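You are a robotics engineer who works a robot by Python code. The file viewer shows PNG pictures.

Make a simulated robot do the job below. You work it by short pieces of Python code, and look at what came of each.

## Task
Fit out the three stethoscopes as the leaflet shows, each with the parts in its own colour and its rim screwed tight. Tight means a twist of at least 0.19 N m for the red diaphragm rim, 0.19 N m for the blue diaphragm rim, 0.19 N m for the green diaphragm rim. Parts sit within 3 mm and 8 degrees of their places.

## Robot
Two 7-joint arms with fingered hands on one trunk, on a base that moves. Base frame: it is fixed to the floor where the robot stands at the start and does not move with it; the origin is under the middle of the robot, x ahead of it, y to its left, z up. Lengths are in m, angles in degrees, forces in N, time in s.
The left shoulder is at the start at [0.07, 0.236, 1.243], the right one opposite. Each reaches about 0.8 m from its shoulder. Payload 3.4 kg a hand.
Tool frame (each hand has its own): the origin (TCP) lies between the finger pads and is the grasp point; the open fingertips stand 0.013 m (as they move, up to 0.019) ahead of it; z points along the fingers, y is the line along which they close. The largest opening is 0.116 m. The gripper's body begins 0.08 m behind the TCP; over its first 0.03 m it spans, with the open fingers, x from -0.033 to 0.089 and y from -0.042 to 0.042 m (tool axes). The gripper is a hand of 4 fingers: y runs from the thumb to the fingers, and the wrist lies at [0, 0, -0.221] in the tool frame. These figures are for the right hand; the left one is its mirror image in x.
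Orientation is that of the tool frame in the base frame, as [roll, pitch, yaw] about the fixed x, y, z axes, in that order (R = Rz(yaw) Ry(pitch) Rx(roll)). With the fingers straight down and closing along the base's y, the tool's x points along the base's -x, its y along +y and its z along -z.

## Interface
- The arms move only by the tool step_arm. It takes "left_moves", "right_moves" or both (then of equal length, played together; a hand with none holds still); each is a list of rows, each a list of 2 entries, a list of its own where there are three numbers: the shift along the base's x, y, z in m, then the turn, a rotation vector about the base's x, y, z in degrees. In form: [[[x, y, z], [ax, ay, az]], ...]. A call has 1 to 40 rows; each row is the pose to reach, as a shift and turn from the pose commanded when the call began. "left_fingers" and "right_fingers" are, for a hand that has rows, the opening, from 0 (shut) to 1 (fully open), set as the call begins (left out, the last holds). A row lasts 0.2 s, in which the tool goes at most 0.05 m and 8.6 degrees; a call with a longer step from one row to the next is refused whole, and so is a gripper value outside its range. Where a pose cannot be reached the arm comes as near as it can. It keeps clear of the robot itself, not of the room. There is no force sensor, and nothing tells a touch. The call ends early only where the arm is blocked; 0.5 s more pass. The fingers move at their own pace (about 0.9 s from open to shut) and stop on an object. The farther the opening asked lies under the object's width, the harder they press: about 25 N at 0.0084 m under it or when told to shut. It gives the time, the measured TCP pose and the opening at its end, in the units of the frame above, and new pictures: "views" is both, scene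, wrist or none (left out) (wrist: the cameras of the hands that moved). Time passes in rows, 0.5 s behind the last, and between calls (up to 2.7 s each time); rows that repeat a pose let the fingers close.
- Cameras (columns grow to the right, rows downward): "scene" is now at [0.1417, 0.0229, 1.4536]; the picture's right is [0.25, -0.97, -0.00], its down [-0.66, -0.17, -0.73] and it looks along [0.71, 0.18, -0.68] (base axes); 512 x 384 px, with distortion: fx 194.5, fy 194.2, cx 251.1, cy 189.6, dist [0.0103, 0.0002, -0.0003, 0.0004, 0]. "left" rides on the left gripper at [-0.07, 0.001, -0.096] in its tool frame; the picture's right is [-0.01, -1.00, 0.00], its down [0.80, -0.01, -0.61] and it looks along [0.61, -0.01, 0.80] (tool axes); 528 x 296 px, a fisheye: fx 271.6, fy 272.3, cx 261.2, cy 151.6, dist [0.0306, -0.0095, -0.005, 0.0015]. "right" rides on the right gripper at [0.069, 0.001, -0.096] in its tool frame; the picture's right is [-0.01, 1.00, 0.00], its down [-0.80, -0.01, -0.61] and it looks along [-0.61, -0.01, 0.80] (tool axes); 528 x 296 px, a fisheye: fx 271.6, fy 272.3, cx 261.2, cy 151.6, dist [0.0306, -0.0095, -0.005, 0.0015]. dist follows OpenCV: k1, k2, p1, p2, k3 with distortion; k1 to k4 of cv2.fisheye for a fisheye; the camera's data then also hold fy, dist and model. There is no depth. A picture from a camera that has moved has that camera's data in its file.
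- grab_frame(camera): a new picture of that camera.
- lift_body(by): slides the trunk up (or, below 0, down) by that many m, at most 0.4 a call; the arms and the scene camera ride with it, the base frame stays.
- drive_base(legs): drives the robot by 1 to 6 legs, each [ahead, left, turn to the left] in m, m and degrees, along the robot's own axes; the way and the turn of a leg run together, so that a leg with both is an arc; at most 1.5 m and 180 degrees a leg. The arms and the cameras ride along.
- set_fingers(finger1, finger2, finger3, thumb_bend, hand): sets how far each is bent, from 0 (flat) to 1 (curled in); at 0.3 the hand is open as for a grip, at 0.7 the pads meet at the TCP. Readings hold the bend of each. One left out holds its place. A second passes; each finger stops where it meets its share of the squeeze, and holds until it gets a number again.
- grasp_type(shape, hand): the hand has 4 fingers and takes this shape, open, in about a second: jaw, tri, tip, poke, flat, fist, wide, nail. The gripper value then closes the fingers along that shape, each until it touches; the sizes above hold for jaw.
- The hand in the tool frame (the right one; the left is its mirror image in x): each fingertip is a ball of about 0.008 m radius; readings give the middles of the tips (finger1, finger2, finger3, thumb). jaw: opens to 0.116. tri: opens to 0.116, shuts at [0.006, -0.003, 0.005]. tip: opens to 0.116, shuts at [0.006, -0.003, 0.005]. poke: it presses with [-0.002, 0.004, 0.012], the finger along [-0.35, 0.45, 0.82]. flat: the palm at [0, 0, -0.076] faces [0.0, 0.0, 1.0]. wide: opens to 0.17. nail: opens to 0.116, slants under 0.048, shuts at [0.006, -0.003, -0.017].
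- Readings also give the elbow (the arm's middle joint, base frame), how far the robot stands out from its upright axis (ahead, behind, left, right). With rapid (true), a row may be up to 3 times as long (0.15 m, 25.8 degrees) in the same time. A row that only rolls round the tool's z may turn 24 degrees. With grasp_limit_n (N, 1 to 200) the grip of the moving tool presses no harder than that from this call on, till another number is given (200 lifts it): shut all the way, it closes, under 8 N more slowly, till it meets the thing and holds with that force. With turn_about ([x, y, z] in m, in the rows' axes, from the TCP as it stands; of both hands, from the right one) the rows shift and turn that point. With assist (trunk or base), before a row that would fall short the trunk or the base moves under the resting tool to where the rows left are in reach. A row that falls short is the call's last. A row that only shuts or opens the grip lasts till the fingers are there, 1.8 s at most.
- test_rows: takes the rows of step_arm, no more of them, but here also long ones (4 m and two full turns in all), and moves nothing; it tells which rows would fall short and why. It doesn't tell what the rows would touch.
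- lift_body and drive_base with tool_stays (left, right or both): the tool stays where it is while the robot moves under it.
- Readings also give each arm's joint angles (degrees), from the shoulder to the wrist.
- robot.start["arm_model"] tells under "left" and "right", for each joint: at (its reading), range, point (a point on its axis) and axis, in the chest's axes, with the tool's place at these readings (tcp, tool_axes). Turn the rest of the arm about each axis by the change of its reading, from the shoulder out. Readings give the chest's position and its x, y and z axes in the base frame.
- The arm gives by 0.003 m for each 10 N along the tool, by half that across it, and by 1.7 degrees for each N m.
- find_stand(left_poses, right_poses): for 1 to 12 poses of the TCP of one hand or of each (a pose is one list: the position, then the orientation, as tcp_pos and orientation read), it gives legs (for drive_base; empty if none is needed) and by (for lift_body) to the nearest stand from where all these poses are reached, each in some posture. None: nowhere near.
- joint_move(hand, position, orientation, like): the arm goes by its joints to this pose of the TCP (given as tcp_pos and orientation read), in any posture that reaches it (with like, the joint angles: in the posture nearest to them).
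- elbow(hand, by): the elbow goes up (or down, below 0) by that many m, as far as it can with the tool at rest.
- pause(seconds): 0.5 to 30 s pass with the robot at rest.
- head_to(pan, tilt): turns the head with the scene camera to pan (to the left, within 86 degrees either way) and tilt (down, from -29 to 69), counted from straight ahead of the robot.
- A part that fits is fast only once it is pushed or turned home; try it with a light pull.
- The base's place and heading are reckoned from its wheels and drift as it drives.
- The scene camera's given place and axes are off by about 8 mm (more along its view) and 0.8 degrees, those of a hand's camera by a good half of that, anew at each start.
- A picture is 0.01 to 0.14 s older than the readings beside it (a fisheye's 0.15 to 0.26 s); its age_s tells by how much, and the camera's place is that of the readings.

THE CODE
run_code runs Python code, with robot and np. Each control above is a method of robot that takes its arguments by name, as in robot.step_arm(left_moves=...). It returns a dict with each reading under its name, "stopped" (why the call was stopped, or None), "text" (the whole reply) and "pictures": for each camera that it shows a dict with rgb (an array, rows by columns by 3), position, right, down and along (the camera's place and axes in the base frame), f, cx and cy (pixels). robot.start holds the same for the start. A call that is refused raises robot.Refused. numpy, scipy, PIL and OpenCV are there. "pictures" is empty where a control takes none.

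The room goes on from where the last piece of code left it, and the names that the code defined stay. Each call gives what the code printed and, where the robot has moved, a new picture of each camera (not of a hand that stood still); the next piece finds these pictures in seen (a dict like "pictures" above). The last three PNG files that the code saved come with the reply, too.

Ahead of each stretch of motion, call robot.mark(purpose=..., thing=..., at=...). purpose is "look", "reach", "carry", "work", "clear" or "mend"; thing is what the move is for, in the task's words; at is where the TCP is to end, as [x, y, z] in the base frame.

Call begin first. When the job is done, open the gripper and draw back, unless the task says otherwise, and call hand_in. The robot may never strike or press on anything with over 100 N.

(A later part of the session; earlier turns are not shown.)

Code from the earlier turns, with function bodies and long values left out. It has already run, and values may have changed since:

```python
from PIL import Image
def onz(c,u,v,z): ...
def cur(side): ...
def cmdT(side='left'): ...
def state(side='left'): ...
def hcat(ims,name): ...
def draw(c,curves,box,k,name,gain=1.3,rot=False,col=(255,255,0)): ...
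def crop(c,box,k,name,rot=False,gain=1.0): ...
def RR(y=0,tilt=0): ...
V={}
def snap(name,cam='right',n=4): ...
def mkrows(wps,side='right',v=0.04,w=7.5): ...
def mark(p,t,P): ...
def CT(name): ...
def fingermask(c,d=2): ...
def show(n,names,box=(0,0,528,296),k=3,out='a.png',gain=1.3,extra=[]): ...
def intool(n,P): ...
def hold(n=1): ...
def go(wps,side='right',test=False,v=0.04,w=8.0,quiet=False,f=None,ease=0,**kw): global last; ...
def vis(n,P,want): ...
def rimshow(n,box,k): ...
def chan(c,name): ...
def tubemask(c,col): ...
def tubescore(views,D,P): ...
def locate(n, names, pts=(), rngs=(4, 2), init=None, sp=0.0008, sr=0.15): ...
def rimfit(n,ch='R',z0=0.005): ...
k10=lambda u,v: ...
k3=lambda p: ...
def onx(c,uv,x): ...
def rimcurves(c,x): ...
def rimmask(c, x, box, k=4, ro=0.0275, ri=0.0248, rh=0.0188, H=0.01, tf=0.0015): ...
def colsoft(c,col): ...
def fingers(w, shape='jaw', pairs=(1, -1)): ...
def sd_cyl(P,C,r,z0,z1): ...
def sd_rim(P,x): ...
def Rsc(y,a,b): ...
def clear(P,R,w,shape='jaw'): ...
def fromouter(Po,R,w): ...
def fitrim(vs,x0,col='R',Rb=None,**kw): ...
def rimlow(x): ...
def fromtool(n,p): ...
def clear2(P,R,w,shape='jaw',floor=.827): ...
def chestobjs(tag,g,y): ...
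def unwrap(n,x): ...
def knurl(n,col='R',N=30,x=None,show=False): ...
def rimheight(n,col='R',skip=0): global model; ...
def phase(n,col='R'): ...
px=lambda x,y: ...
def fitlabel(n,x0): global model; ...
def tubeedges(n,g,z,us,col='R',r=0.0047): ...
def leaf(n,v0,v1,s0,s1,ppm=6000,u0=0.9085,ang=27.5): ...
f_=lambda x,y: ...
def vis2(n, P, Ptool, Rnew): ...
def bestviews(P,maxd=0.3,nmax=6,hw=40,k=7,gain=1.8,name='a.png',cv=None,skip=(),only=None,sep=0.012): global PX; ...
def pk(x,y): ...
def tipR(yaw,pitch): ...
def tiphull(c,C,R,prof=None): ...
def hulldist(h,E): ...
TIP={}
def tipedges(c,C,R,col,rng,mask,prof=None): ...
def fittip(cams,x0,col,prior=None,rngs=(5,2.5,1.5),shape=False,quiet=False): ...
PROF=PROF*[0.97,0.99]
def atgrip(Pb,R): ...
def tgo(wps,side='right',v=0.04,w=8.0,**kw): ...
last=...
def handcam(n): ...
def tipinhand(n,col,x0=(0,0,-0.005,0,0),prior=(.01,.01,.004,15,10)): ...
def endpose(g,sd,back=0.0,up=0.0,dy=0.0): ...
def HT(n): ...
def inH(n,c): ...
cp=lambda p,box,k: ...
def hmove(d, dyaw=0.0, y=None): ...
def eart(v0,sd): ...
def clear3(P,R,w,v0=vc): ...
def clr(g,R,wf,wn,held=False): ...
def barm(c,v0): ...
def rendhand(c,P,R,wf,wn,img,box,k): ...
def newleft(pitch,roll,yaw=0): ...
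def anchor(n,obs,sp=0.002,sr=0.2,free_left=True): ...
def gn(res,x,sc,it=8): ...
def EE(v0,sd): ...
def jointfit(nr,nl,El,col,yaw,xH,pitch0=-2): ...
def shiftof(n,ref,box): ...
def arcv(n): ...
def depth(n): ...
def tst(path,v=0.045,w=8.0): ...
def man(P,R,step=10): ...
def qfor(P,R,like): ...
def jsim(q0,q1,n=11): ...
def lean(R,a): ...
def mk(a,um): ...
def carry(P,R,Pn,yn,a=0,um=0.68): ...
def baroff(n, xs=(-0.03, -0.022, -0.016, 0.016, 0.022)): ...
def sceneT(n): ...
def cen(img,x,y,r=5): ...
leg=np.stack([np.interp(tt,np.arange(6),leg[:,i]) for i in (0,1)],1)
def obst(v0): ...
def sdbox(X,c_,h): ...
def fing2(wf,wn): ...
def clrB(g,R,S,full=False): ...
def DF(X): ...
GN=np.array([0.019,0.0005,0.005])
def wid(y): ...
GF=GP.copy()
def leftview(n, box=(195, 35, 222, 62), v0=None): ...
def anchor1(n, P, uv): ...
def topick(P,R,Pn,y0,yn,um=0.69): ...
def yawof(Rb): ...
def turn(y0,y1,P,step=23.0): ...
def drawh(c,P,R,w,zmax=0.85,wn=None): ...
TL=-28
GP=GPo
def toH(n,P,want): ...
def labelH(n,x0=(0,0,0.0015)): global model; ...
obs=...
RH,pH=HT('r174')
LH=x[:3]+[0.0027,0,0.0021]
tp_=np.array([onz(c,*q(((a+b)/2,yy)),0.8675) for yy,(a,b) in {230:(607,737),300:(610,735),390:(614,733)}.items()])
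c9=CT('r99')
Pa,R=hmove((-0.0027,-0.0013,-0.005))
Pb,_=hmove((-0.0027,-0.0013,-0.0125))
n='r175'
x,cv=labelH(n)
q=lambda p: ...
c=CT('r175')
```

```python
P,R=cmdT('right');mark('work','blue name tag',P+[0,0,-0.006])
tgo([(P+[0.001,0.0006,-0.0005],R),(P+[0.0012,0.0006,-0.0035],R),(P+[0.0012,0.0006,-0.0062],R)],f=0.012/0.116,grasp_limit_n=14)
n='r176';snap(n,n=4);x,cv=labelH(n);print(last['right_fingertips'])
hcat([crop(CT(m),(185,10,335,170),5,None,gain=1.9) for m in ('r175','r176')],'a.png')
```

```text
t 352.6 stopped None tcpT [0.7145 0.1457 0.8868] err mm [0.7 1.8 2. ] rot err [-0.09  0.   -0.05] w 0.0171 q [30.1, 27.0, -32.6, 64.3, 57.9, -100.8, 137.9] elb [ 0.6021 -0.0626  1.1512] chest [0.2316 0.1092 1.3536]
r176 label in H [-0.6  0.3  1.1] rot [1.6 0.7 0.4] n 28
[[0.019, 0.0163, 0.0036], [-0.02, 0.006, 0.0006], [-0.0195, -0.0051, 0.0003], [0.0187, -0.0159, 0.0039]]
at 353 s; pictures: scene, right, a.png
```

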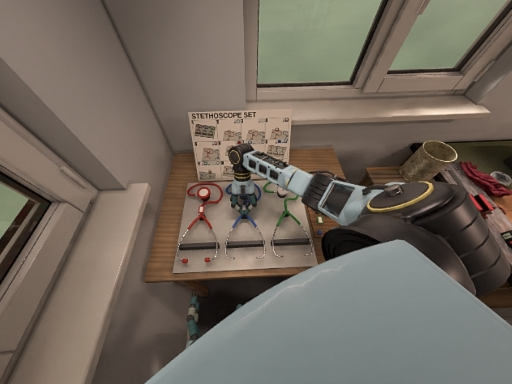

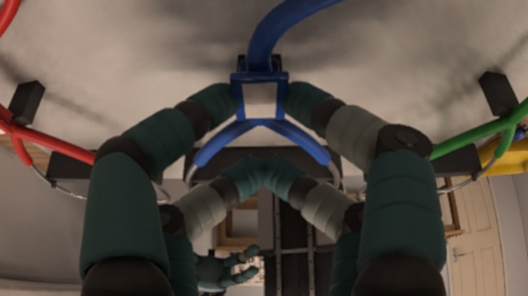

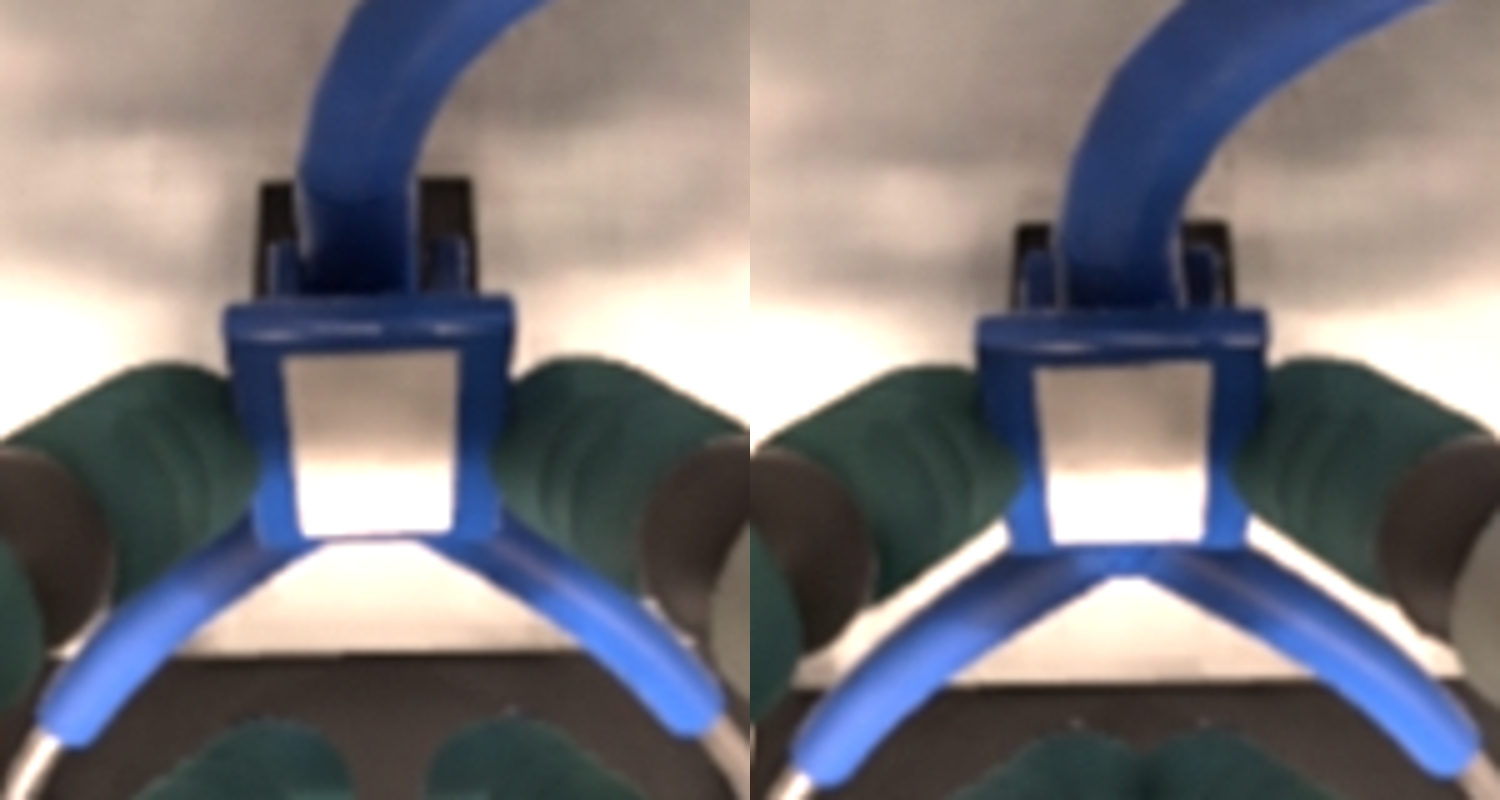

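```python
P,R=cmdT('right')
tgo([(P+[0,0,0.002],R),(P+[0,0,0.0075],R)],f=0.017/0.116,grasp_limit_n=2.5)
n='r177';snap(n,n=4);x,cv=labelH(n,(-0.001,0,-0.002));print(last['right_fingertips'])
hcat([crop(CT(m),(185,10,335,170),5,None,gain=1.9) for m in ('r176','r177')],'a.png')
```

```text
t 353.6 stopped None tcpT [0.7138 0.1456 0.8925] err mm [-0.1  1.7  0.2] rot err [ 0.   0.  -0.1] w 0.0179 q [29.9, 27.4, -32.2, 65.8, 58.2, -101.7, 138.7] elb [ 0.6059 -0.0614  1.1477] chest [0.2308 0.109  1.3528]
r177 label in H [-1.1  0.2 -4. ] rot [0.8 0.8 0.1] n 28
[[0.0184, 0.0168, 0.0051], [-0.0188, 0.0077, 0.0005], [-0.0194, -0.0055, 0.0005], [0.019, -0.0179, 0.004]]
at 354 s; pictures: scene, right, a.png
```

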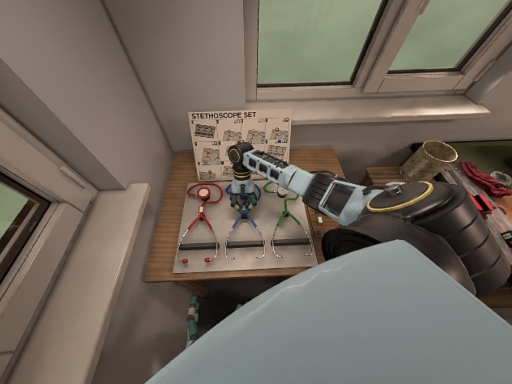

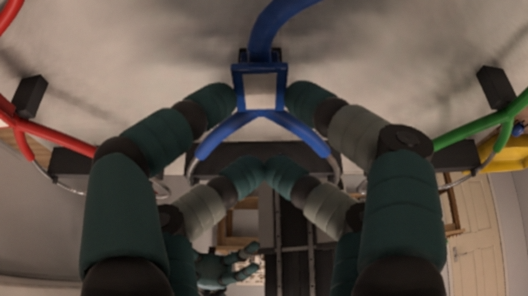

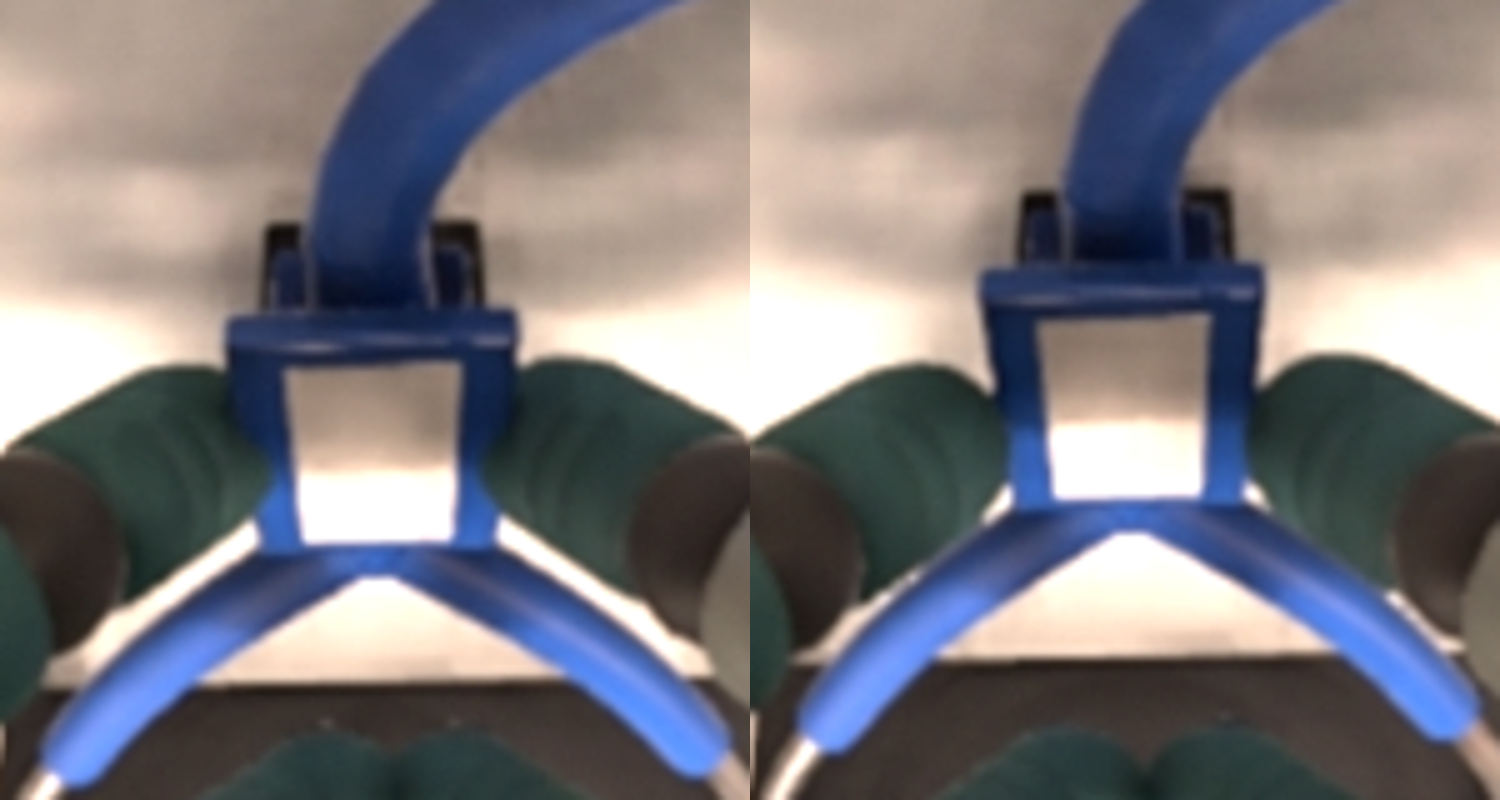

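```python
import inspect
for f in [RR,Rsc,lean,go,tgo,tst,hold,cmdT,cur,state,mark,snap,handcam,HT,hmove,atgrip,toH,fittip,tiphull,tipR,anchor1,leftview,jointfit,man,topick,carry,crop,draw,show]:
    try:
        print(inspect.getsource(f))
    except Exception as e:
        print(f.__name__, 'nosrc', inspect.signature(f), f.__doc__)
```

```text
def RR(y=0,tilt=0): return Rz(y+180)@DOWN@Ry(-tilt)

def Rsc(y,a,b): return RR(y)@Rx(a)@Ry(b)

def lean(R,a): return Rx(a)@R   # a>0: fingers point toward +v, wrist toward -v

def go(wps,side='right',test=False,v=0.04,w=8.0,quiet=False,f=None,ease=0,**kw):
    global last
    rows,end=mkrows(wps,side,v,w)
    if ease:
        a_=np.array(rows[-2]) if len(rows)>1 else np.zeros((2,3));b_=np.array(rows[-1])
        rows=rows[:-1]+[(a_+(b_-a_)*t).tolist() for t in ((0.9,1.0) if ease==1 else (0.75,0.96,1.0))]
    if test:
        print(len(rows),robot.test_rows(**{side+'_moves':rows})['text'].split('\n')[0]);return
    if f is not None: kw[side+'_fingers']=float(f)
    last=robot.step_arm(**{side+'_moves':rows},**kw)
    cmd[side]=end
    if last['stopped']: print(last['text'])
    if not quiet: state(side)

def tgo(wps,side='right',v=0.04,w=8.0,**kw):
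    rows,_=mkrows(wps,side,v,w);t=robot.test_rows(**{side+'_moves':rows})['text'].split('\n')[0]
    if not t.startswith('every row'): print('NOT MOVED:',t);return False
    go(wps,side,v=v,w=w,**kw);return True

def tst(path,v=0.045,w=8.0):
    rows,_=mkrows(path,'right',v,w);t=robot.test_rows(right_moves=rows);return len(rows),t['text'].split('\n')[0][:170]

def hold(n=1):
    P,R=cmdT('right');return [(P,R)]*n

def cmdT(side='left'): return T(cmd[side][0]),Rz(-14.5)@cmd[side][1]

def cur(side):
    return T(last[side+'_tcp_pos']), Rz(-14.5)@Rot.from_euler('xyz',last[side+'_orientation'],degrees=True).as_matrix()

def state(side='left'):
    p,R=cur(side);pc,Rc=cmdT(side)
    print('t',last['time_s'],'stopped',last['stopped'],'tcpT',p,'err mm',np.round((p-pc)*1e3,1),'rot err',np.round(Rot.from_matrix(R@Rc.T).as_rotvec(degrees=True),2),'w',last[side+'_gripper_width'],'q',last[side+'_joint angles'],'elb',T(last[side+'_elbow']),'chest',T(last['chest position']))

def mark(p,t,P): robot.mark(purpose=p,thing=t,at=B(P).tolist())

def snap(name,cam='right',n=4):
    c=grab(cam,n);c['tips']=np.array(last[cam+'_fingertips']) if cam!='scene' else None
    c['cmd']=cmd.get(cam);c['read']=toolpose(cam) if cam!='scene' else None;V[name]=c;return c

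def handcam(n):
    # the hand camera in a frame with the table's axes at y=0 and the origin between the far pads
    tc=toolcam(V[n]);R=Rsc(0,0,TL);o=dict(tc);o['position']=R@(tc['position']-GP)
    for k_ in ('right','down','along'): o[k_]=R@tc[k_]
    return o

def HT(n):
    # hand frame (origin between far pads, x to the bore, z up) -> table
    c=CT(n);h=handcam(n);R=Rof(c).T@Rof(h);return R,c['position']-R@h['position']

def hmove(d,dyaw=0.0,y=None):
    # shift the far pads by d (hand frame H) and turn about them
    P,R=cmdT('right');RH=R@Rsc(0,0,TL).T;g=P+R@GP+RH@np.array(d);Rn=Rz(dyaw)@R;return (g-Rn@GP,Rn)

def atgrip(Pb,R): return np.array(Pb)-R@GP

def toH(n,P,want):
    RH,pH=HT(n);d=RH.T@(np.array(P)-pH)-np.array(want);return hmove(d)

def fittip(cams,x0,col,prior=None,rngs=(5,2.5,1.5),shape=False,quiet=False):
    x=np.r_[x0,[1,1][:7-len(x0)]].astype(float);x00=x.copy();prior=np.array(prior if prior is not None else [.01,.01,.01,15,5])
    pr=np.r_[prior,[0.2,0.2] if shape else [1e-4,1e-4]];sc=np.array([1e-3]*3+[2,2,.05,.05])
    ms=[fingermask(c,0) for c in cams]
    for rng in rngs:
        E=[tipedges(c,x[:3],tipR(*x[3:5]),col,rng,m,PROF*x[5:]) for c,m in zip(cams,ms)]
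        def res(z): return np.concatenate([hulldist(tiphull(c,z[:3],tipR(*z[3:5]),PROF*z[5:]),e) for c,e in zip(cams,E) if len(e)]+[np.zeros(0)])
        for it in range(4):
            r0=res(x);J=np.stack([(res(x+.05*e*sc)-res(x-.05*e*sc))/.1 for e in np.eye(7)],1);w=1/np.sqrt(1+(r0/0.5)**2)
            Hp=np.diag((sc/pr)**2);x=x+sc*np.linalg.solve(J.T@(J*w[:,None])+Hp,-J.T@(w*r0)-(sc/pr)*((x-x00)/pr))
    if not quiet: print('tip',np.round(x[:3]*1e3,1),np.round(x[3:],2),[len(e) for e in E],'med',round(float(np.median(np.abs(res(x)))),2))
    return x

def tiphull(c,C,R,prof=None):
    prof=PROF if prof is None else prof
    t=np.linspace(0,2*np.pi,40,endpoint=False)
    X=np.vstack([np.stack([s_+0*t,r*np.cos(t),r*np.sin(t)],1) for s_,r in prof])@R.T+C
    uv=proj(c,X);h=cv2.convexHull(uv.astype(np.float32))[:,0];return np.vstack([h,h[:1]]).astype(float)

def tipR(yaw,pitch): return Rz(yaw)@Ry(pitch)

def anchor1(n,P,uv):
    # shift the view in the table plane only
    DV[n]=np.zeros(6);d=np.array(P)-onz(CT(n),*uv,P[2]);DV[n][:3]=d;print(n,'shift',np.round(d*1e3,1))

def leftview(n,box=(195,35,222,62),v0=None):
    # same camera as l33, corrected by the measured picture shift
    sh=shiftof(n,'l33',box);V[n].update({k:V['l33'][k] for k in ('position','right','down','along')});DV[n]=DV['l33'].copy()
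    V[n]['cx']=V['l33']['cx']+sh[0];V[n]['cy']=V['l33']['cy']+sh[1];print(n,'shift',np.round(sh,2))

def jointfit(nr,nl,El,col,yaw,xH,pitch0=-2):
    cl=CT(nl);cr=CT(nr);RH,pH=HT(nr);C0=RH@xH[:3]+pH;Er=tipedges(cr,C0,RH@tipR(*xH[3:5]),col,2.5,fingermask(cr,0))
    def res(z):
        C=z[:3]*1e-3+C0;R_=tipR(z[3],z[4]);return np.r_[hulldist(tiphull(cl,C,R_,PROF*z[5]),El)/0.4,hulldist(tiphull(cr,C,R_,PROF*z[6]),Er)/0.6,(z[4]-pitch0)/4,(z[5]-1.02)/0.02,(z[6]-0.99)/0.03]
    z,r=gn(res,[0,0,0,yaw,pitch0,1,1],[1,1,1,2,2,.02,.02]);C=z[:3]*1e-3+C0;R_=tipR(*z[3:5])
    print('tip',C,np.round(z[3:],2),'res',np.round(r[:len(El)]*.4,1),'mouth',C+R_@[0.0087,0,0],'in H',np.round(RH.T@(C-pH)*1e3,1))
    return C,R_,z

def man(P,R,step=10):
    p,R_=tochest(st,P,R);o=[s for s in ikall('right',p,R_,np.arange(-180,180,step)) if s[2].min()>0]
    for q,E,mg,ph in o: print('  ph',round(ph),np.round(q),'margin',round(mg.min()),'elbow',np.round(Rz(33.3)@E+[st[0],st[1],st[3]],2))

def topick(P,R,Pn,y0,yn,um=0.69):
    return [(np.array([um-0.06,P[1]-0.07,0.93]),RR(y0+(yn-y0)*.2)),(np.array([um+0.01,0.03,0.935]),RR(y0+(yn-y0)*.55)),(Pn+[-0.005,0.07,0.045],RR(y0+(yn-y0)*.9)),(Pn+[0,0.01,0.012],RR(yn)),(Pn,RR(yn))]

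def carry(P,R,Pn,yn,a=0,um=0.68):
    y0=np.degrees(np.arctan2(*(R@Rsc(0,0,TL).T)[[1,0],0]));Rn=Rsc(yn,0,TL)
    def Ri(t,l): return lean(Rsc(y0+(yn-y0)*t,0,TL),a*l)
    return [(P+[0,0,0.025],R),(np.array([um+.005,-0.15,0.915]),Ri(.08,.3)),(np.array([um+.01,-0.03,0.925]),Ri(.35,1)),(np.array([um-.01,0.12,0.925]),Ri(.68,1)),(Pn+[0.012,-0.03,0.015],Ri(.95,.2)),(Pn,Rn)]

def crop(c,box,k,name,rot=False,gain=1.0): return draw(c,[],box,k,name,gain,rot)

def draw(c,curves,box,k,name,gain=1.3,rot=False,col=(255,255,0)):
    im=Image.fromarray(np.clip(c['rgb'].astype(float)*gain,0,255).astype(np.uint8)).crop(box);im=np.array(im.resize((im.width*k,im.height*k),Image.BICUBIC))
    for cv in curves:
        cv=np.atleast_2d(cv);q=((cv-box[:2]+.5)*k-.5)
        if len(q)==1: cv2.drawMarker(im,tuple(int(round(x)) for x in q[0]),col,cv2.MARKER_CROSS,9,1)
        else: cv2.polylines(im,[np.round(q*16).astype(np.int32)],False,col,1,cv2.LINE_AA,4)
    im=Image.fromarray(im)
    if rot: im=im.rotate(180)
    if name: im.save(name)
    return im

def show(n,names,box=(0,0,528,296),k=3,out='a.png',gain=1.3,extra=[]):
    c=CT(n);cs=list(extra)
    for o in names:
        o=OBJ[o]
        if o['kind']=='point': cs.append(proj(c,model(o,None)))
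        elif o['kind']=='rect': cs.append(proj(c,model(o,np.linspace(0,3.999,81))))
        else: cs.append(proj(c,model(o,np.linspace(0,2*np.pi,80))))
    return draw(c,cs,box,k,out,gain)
at 354 s; pictures: none, as the robot has not moved
```

```python
state('right');print(GP,GN,GF,TL,TIP,PROF)
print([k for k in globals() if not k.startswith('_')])
c=snap('s7','scene');crop(c,(130,60,430,290),4,'a.png')
c=snap('r178');crop(c,(0,0,528,296),2,'b.png')
c=snap('l52','left');crop(c,(0,0,528,296),2,'c.png')
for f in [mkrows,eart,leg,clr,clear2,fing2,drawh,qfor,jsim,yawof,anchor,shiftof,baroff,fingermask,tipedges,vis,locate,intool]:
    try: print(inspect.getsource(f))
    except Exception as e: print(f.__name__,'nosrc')
```

```text
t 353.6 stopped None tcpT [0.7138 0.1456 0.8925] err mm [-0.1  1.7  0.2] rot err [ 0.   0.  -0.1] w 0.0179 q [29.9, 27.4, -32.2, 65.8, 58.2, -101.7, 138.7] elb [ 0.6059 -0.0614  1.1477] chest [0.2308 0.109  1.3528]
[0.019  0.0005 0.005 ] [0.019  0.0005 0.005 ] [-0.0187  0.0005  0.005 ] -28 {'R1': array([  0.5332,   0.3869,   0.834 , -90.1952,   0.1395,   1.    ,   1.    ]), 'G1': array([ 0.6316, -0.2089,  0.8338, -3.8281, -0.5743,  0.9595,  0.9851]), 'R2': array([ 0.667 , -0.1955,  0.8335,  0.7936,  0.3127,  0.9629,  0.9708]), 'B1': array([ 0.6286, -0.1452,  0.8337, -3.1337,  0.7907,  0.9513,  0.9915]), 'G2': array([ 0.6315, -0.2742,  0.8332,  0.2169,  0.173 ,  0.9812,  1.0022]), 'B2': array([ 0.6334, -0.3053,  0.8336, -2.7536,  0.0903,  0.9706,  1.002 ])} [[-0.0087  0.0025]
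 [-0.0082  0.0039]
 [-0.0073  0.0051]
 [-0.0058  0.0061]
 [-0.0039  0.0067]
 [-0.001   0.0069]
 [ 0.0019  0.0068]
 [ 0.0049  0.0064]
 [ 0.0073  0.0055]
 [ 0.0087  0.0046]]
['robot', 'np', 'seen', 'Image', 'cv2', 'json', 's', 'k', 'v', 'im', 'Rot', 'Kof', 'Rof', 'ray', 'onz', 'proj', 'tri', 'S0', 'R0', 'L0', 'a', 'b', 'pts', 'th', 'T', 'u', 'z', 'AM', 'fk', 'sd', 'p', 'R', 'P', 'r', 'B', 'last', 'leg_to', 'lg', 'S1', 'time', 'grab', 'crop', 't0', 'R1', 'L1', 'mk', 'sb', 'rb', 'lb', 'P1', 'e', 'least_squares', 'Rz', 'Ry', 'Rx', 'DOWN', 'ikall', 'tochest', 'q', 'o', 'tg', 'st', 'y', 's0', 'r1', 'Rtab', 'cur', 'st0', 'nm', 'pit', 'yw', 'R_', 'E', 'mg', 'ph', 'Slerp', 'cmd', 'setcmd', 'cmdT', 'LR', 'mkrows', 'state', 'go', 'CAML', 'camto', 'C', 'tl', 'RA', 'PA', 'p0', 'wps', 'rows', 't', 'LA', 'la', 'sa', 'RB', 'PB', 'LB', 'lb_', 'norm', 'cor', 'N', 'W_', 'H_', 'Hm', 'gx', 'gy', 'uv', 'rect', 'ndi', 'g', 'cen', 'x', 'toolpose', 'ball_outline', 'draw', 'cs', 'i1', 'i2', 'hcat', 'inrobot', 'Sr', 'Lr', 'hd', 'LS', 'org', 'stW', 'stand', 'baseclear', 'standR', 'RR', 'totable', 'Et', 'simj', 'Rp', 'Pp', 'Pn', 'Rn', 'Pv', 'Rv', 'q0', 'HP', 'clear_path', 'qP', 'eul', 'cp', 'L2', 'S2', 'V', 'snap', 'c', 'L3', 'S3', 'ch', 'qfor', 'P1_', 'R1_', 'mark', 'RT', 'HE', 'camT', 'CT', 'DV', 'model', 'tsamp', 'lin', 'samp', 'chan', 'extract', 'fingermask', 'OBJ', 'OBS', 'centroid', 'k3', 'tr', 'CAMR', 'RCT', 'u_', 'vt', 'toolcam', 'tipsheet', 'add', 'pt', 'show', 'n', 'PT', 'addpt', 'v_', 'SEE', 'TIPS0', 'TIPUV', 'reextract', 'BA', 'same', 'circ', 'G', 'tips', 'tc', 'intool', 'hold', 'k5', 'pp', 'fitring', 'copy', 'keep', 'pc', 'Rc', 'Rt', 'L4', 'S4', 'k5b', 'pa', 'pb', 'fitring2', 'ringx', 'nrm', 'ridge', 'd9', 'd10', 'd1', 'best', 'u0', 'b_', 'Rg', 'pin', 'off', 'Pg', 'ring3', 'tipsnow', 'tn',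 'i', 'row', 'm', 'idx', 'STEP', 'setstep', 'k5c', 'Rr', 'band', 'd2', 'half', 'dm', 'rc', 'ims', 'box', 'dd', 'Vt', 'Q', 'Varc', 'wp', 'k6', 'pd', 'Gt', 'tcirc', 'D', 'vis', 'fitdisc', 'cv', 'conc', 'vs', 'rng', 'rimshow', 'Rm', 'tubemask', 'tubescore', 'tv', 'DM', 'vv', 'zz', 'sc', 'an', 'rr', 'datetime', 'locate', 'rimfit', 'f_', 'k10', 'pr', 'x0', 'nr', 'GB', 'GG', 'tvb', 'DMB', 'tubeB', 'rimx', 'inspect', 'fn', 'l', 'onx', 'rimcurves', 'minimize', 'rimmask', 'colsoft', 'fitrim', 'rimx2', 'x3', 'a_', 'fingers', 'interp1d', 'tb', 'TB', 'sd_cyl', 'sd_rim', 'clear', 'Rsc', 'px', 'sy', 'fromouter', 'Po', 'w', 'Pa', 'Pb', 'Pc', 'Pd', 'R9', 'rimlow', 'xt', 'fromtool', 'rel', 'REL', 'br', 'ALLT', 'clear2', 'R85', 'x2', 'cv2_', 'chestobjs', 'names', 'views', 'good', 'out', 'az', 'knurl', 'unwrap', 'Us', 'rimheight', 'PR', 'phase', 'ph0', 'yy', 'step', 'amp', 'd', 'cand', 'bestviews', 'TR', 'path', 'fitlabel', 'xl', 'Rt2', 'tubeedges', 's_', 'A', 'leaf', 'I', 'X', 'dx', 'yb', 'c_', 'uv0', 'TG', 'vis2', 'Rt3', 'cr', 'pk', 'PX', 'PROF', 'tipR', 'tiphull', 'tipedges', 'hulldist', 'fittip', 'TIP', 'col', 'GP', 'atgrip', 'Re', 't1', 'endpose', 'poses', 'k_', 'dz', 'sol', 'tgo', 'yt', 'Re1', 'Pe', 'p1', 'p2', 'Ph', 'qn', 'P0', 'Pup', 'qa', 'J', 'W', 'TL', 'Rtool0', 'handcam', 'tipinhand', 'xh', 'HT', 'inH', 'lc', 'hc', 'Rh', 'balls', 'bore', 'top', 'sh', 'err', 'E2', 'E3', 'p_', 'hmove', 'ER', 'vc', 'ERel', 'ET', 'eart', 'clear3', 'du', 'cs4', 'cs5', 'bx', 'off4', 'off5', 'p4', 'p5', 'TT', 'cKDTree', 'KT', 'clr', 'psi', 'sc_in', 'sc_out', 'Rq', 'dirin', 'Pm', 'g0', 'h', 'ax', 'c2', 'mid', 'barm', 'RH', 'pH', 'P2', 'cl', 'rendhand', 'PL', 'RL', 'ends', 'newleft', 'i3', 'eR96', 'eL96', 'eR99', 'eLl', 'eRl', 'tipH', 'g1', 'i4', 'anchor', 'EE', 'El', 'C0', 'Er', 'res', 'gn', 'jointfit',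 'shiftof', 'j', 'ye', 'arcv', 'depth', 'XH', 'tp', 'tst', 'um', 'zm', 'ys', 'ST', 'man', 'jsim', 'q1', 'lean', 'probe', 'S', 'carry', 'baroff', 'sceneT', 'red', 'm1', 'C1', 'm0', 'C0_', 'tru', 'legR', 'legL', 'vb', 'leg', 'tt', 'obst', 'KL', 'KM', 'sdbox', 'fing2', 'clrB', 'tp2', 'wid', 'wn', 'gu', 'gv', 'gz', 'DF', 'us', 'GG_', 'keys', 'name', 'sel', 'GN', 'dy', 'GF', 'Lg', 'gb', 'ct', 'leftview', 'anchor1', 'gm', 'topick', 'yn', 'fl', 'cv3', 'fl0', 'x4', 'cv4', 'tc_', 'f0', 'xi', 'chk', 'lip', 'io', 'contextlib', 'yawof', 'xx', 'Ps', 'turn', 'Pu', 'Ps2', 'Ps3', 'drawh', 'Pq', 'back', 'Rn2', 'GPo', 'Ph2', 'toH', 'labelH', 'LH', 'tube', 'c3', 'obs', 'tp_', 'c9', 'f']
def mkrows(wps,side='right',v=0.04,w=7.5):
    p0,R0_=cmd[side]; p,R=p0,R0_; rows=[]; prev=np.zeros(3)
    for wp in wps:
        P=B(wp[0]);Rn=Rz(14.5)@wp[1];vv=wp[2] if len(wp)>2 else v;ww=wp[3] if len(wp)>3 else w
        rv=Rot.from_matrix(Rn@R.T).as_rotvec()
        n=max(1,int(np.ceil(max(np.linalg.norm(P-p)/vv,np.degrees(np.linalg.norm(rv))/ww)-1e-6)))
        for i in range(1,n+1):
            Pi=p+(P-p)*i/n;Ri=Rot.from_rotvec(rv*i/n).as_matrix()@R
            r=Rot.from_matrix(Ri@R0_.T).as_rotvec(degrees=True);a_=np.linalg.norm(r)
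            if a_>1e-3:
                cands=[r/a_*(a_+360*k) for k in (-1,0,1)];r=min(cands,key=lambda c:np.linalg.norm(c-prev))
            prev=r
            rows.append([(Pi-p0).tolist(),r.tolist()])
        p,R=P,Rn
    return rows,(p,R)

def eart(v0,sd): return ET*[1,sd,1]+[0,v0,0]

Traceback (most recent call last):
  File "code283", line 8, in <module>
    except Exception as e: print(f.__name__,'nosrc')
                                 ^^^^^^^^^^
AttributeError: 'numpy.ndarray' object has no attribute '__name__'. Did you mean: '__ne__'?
at 354 s; pictures: a.png, b.png, c.png
```

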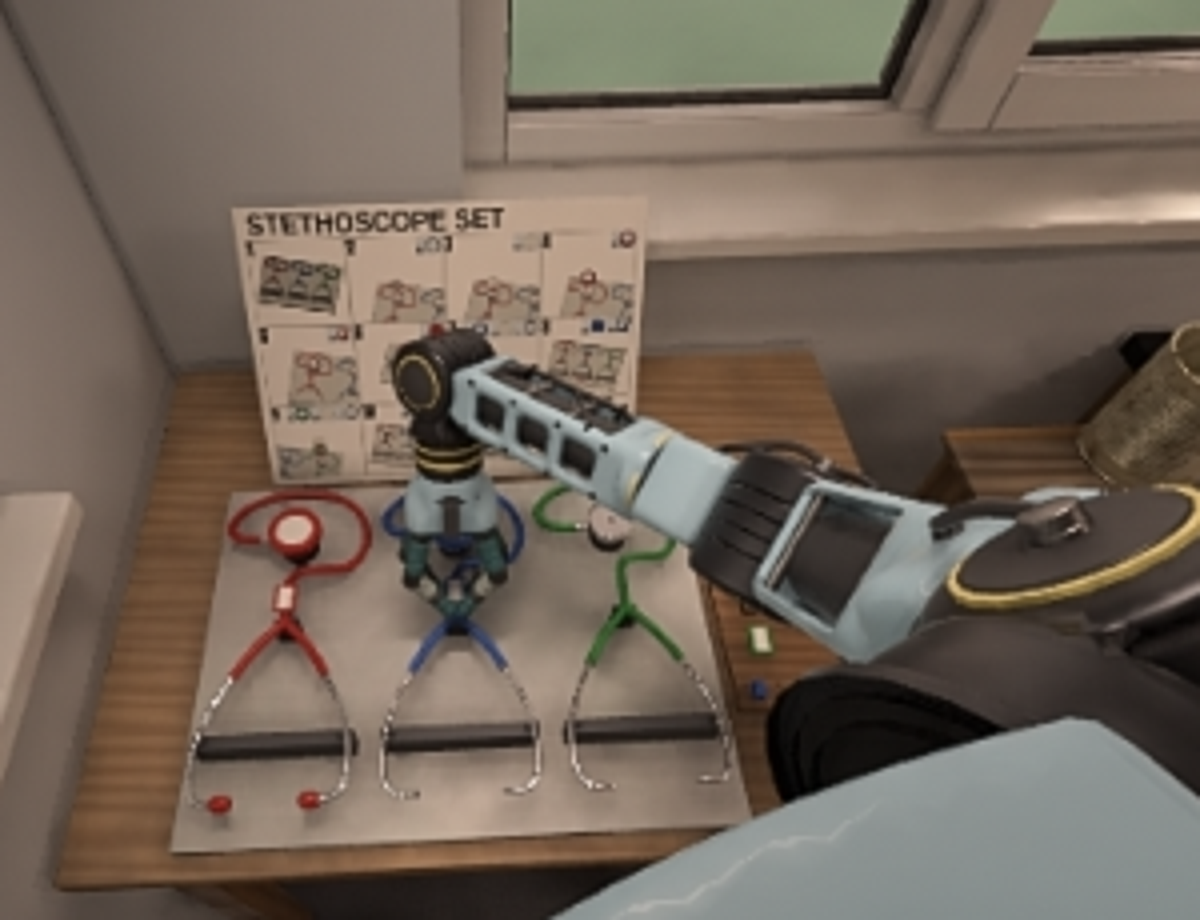

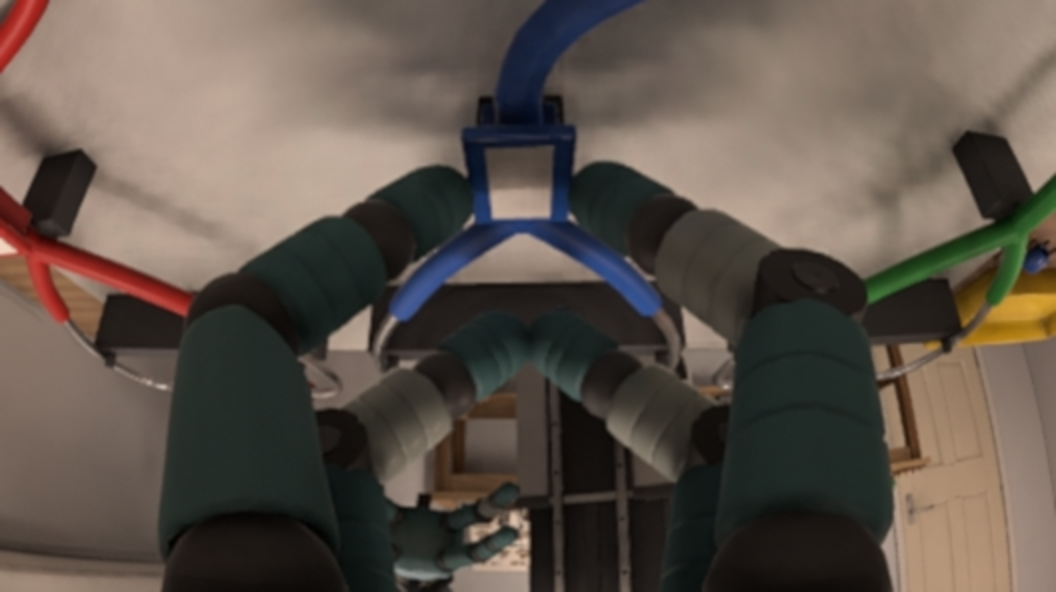

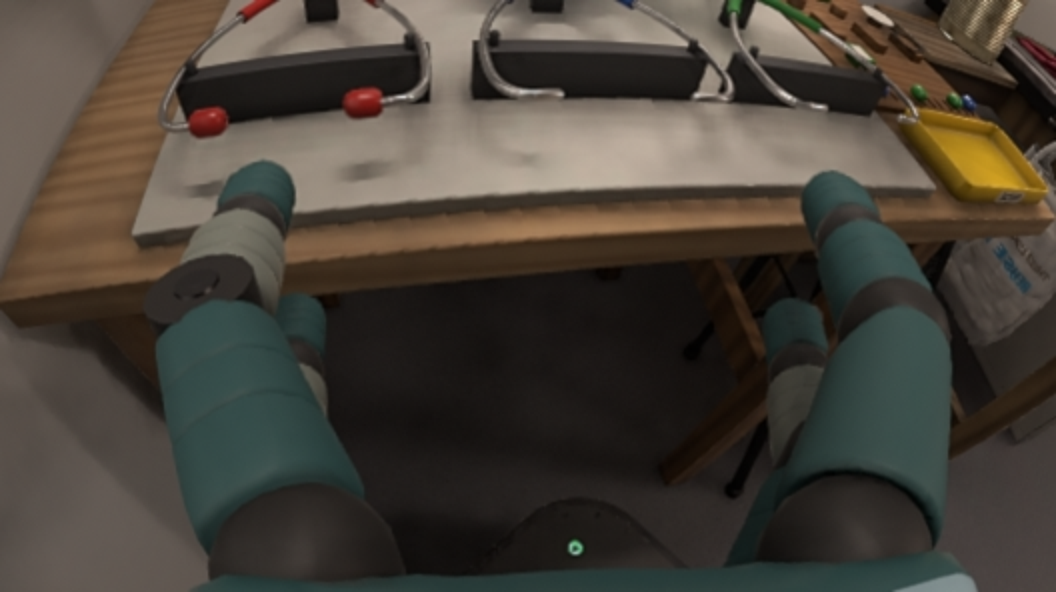

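```python
print(last['right_shape'],last['right_bend'])
for n in V:
    if n[0]=='r':
        c=CT(n)
        if c['position'][1]<0.0:
            print(n,np.round(c['position'],3),np.round(c['along'],2),end=' | ')
```

```text
jaw [0.64, 0.71, 0.72, 0.63]
r1 [ 0.687 -0.22   1.096] [ 0.11  0.6  -0.79] | r2 [ 0.791 -0.216  1.031] [-0.49  0.36 -0.79] | r3 [ 0.806 -0.16   0.977] [-0.61  0.   -0.79] | r4 [ 0.806 -0.16   0.942] [-0.61  0.   -0.79] | r5 [ 0.806 -0.16   0.941] [-0.61  0.   -0.79] | r6 [ 0.806 -0.16   0.941] [-0.61  0.   -0.79] | r7 [ 0.808 -0.158  0.944] [-0.61  0.01 -0.79] | r8 [ 0.812 -0.14   1.001] [-0.61  0.   -0.79] | r22 [ 0.866 -0.161  0.967] [-0.61  0.   -0.79] | r23 [ 0.866 -0.159  0.939] [-0.61  0.   -0.79] | r24 [ 0.865 -0.158  0.937] [-0.61  0.01 -0.79] | r25 [ 0.865 -0.158  0.937] [-0.61  0.01 -0.79] | r26 [ 0.866 -0.159  0.939] [-0.61  0.01 -0.79] | r27 [ 0.866 -0.16   0.941] [-0.61  0.01 -0.79] | r28 [ 0.866 -0.16   0.941] [-0.61  0.01 -0.79] | r29 [ 0.866 -0.159  0.951] [-0.61  0.01 -0.79] | r34 [ 0.925 -0.293  0.968] [-0.61  0.01 -0.79] | r35 [ 0.923 -0.292  0.937] [-0.61  0.01 -0.79] | r36 [ 0.923 -0.292  0.937] [-0.61  0.01 -0.79] | r37 [ 0.924 -0.292  0.948] [-0.61  0.01 -0.79] | r72 [ 0.61  -0.242  0.97 ] [ 0.61  0.01 -0.79] | r73 [ 0.612 -0.239  0.941] [ 0.61  0.01 -0.79] | r74 [ 0.61 -0.24  0.94] [ 0.61  0.01 -0.79] | r81 [ 0.692 -0.113  1.031] [-0.17  0.39 -0.9 ] | r82 [ 0.679 -0.241  0.987] [-0.3   0.   -0.95] | r83 [ 0.707 -0.248  0.979] [-0.27  0.03 -0.96] | r84 [ 0.707 -0.25   0.964] [-0.27  0.03 -0.96] | r85 [ 0.707 -0.249  0.964] [-0.27  0.03 -0.96] | r86 [ 0.707 -0.25   0.964] [-0.27  0.03 -0.96] | r87 [ 0.707 -0.249  0.979] [-0.27  0.03 -0.96] | r114 [ 0.701 -0.196  0.985] [-0.2   0.   -0.98] | r115 [ 0.701 -0.196  0.967] [-0.2   0.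   -0.98] | r116 [ 0.702 -0.197  0.987] [-0.2   0.01 -0.98] | r137 [ 0.736 -0.296  0.961] [ 0.    0.61 -0.79] | r138 [ 0.735 -0.294  0.942] [ 0.    0.61 -0.79] | r139 [ 0.735 -0.292  0.942] [ 0.    0.61 -0.79] | r140 [ 0.736 -0.29   0.961] [ 0.    0.61 -0.79] | r144 [ 0.726 -0.226  0.96 ] [ 0.61 -0.01 -0.79] | r145 [ 0.728 -0.224  0.943] [ 0.61 -0.   -0.79] | r146 [ 0.726 -0.224  0.94 ] [ 0.61 -0.01 -0.79] | r147 [ 0.726 -0.224  0.94 ] [ 0.61 -0.01 -0.79] | r148 [ 0.726 -0.222  0.961] [ 0.61 -0.   -0.79] | r153 [ 0.828 -0.224  0.956] [ 0.23  0.56 -0.79] | r154 [ 0.827 -0.223  0.938] [ 0.23  0.57 -0.79] | r155 [ 0.826 -0.223  0.938] [ 0.23  0.56 -0.79] | r156 [ 0.826 -0.224  0.938] [ 0.23  0.56 -0.79] | r157 [ 0.826 -0.223  0.951] [ 0.23  0.56 -0.79] | r170 [ 0.743 -0.215  0.923] [-0.58 -0.7  -0.42] | r171 [ 0.743 -0.214  0.905] [-0.59 -0.7  -0.42] | r172 [ 0.742 -0.217  0.906] [-0.59 -0.7  -0.42] | r173 [ 0.741 -0.217  0.923] [-0.58 -0.7  -0.42] |
at 354 s; pictures: none, as the robot has not moved
```

```python
ims=[crop(V[n],(0,0,528,296),2,None,gain=1.3) for n in ['r81','r114','r115','r116','r144','r170']]
W_=Image.new('RGB',(2112,592*3))
for i,im in enumerate(ims): W_.paste(im,((i%2)*1056,(i//2)*592))
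W_.save('a.png')
```

```text
at 354 s; pictures: none, as the robot has not moved
```

```python
hcat(ims[:2],'a.png');hcat(ims[2:4],'b.png');hcat(ims[4:],'c.png')
```

```text
at 354 s; pictures: none, as the robot has not moved
```

```python
import os
print(os.getcwd(), [(f,os.path.getsize(f),os.path.getmtime(f)) for f in os.listdir('.') if f.endswith('.png')][:20])
crop(V['r114'],(0,0,528,296),2,'a.png',gain=1.3)
crop(V['r116'],(0,0,528,296),2,'b.png',gain=1.3)
crop(V['r81'],(0,0,528,296),2,'c.png',gain=1.3)
```

```text
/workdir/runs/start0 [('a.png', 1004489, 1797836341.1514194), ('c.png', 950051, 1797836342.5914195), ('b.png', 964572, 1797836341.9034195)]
at 354 s; pictures: a.png, b.png, c.png
```

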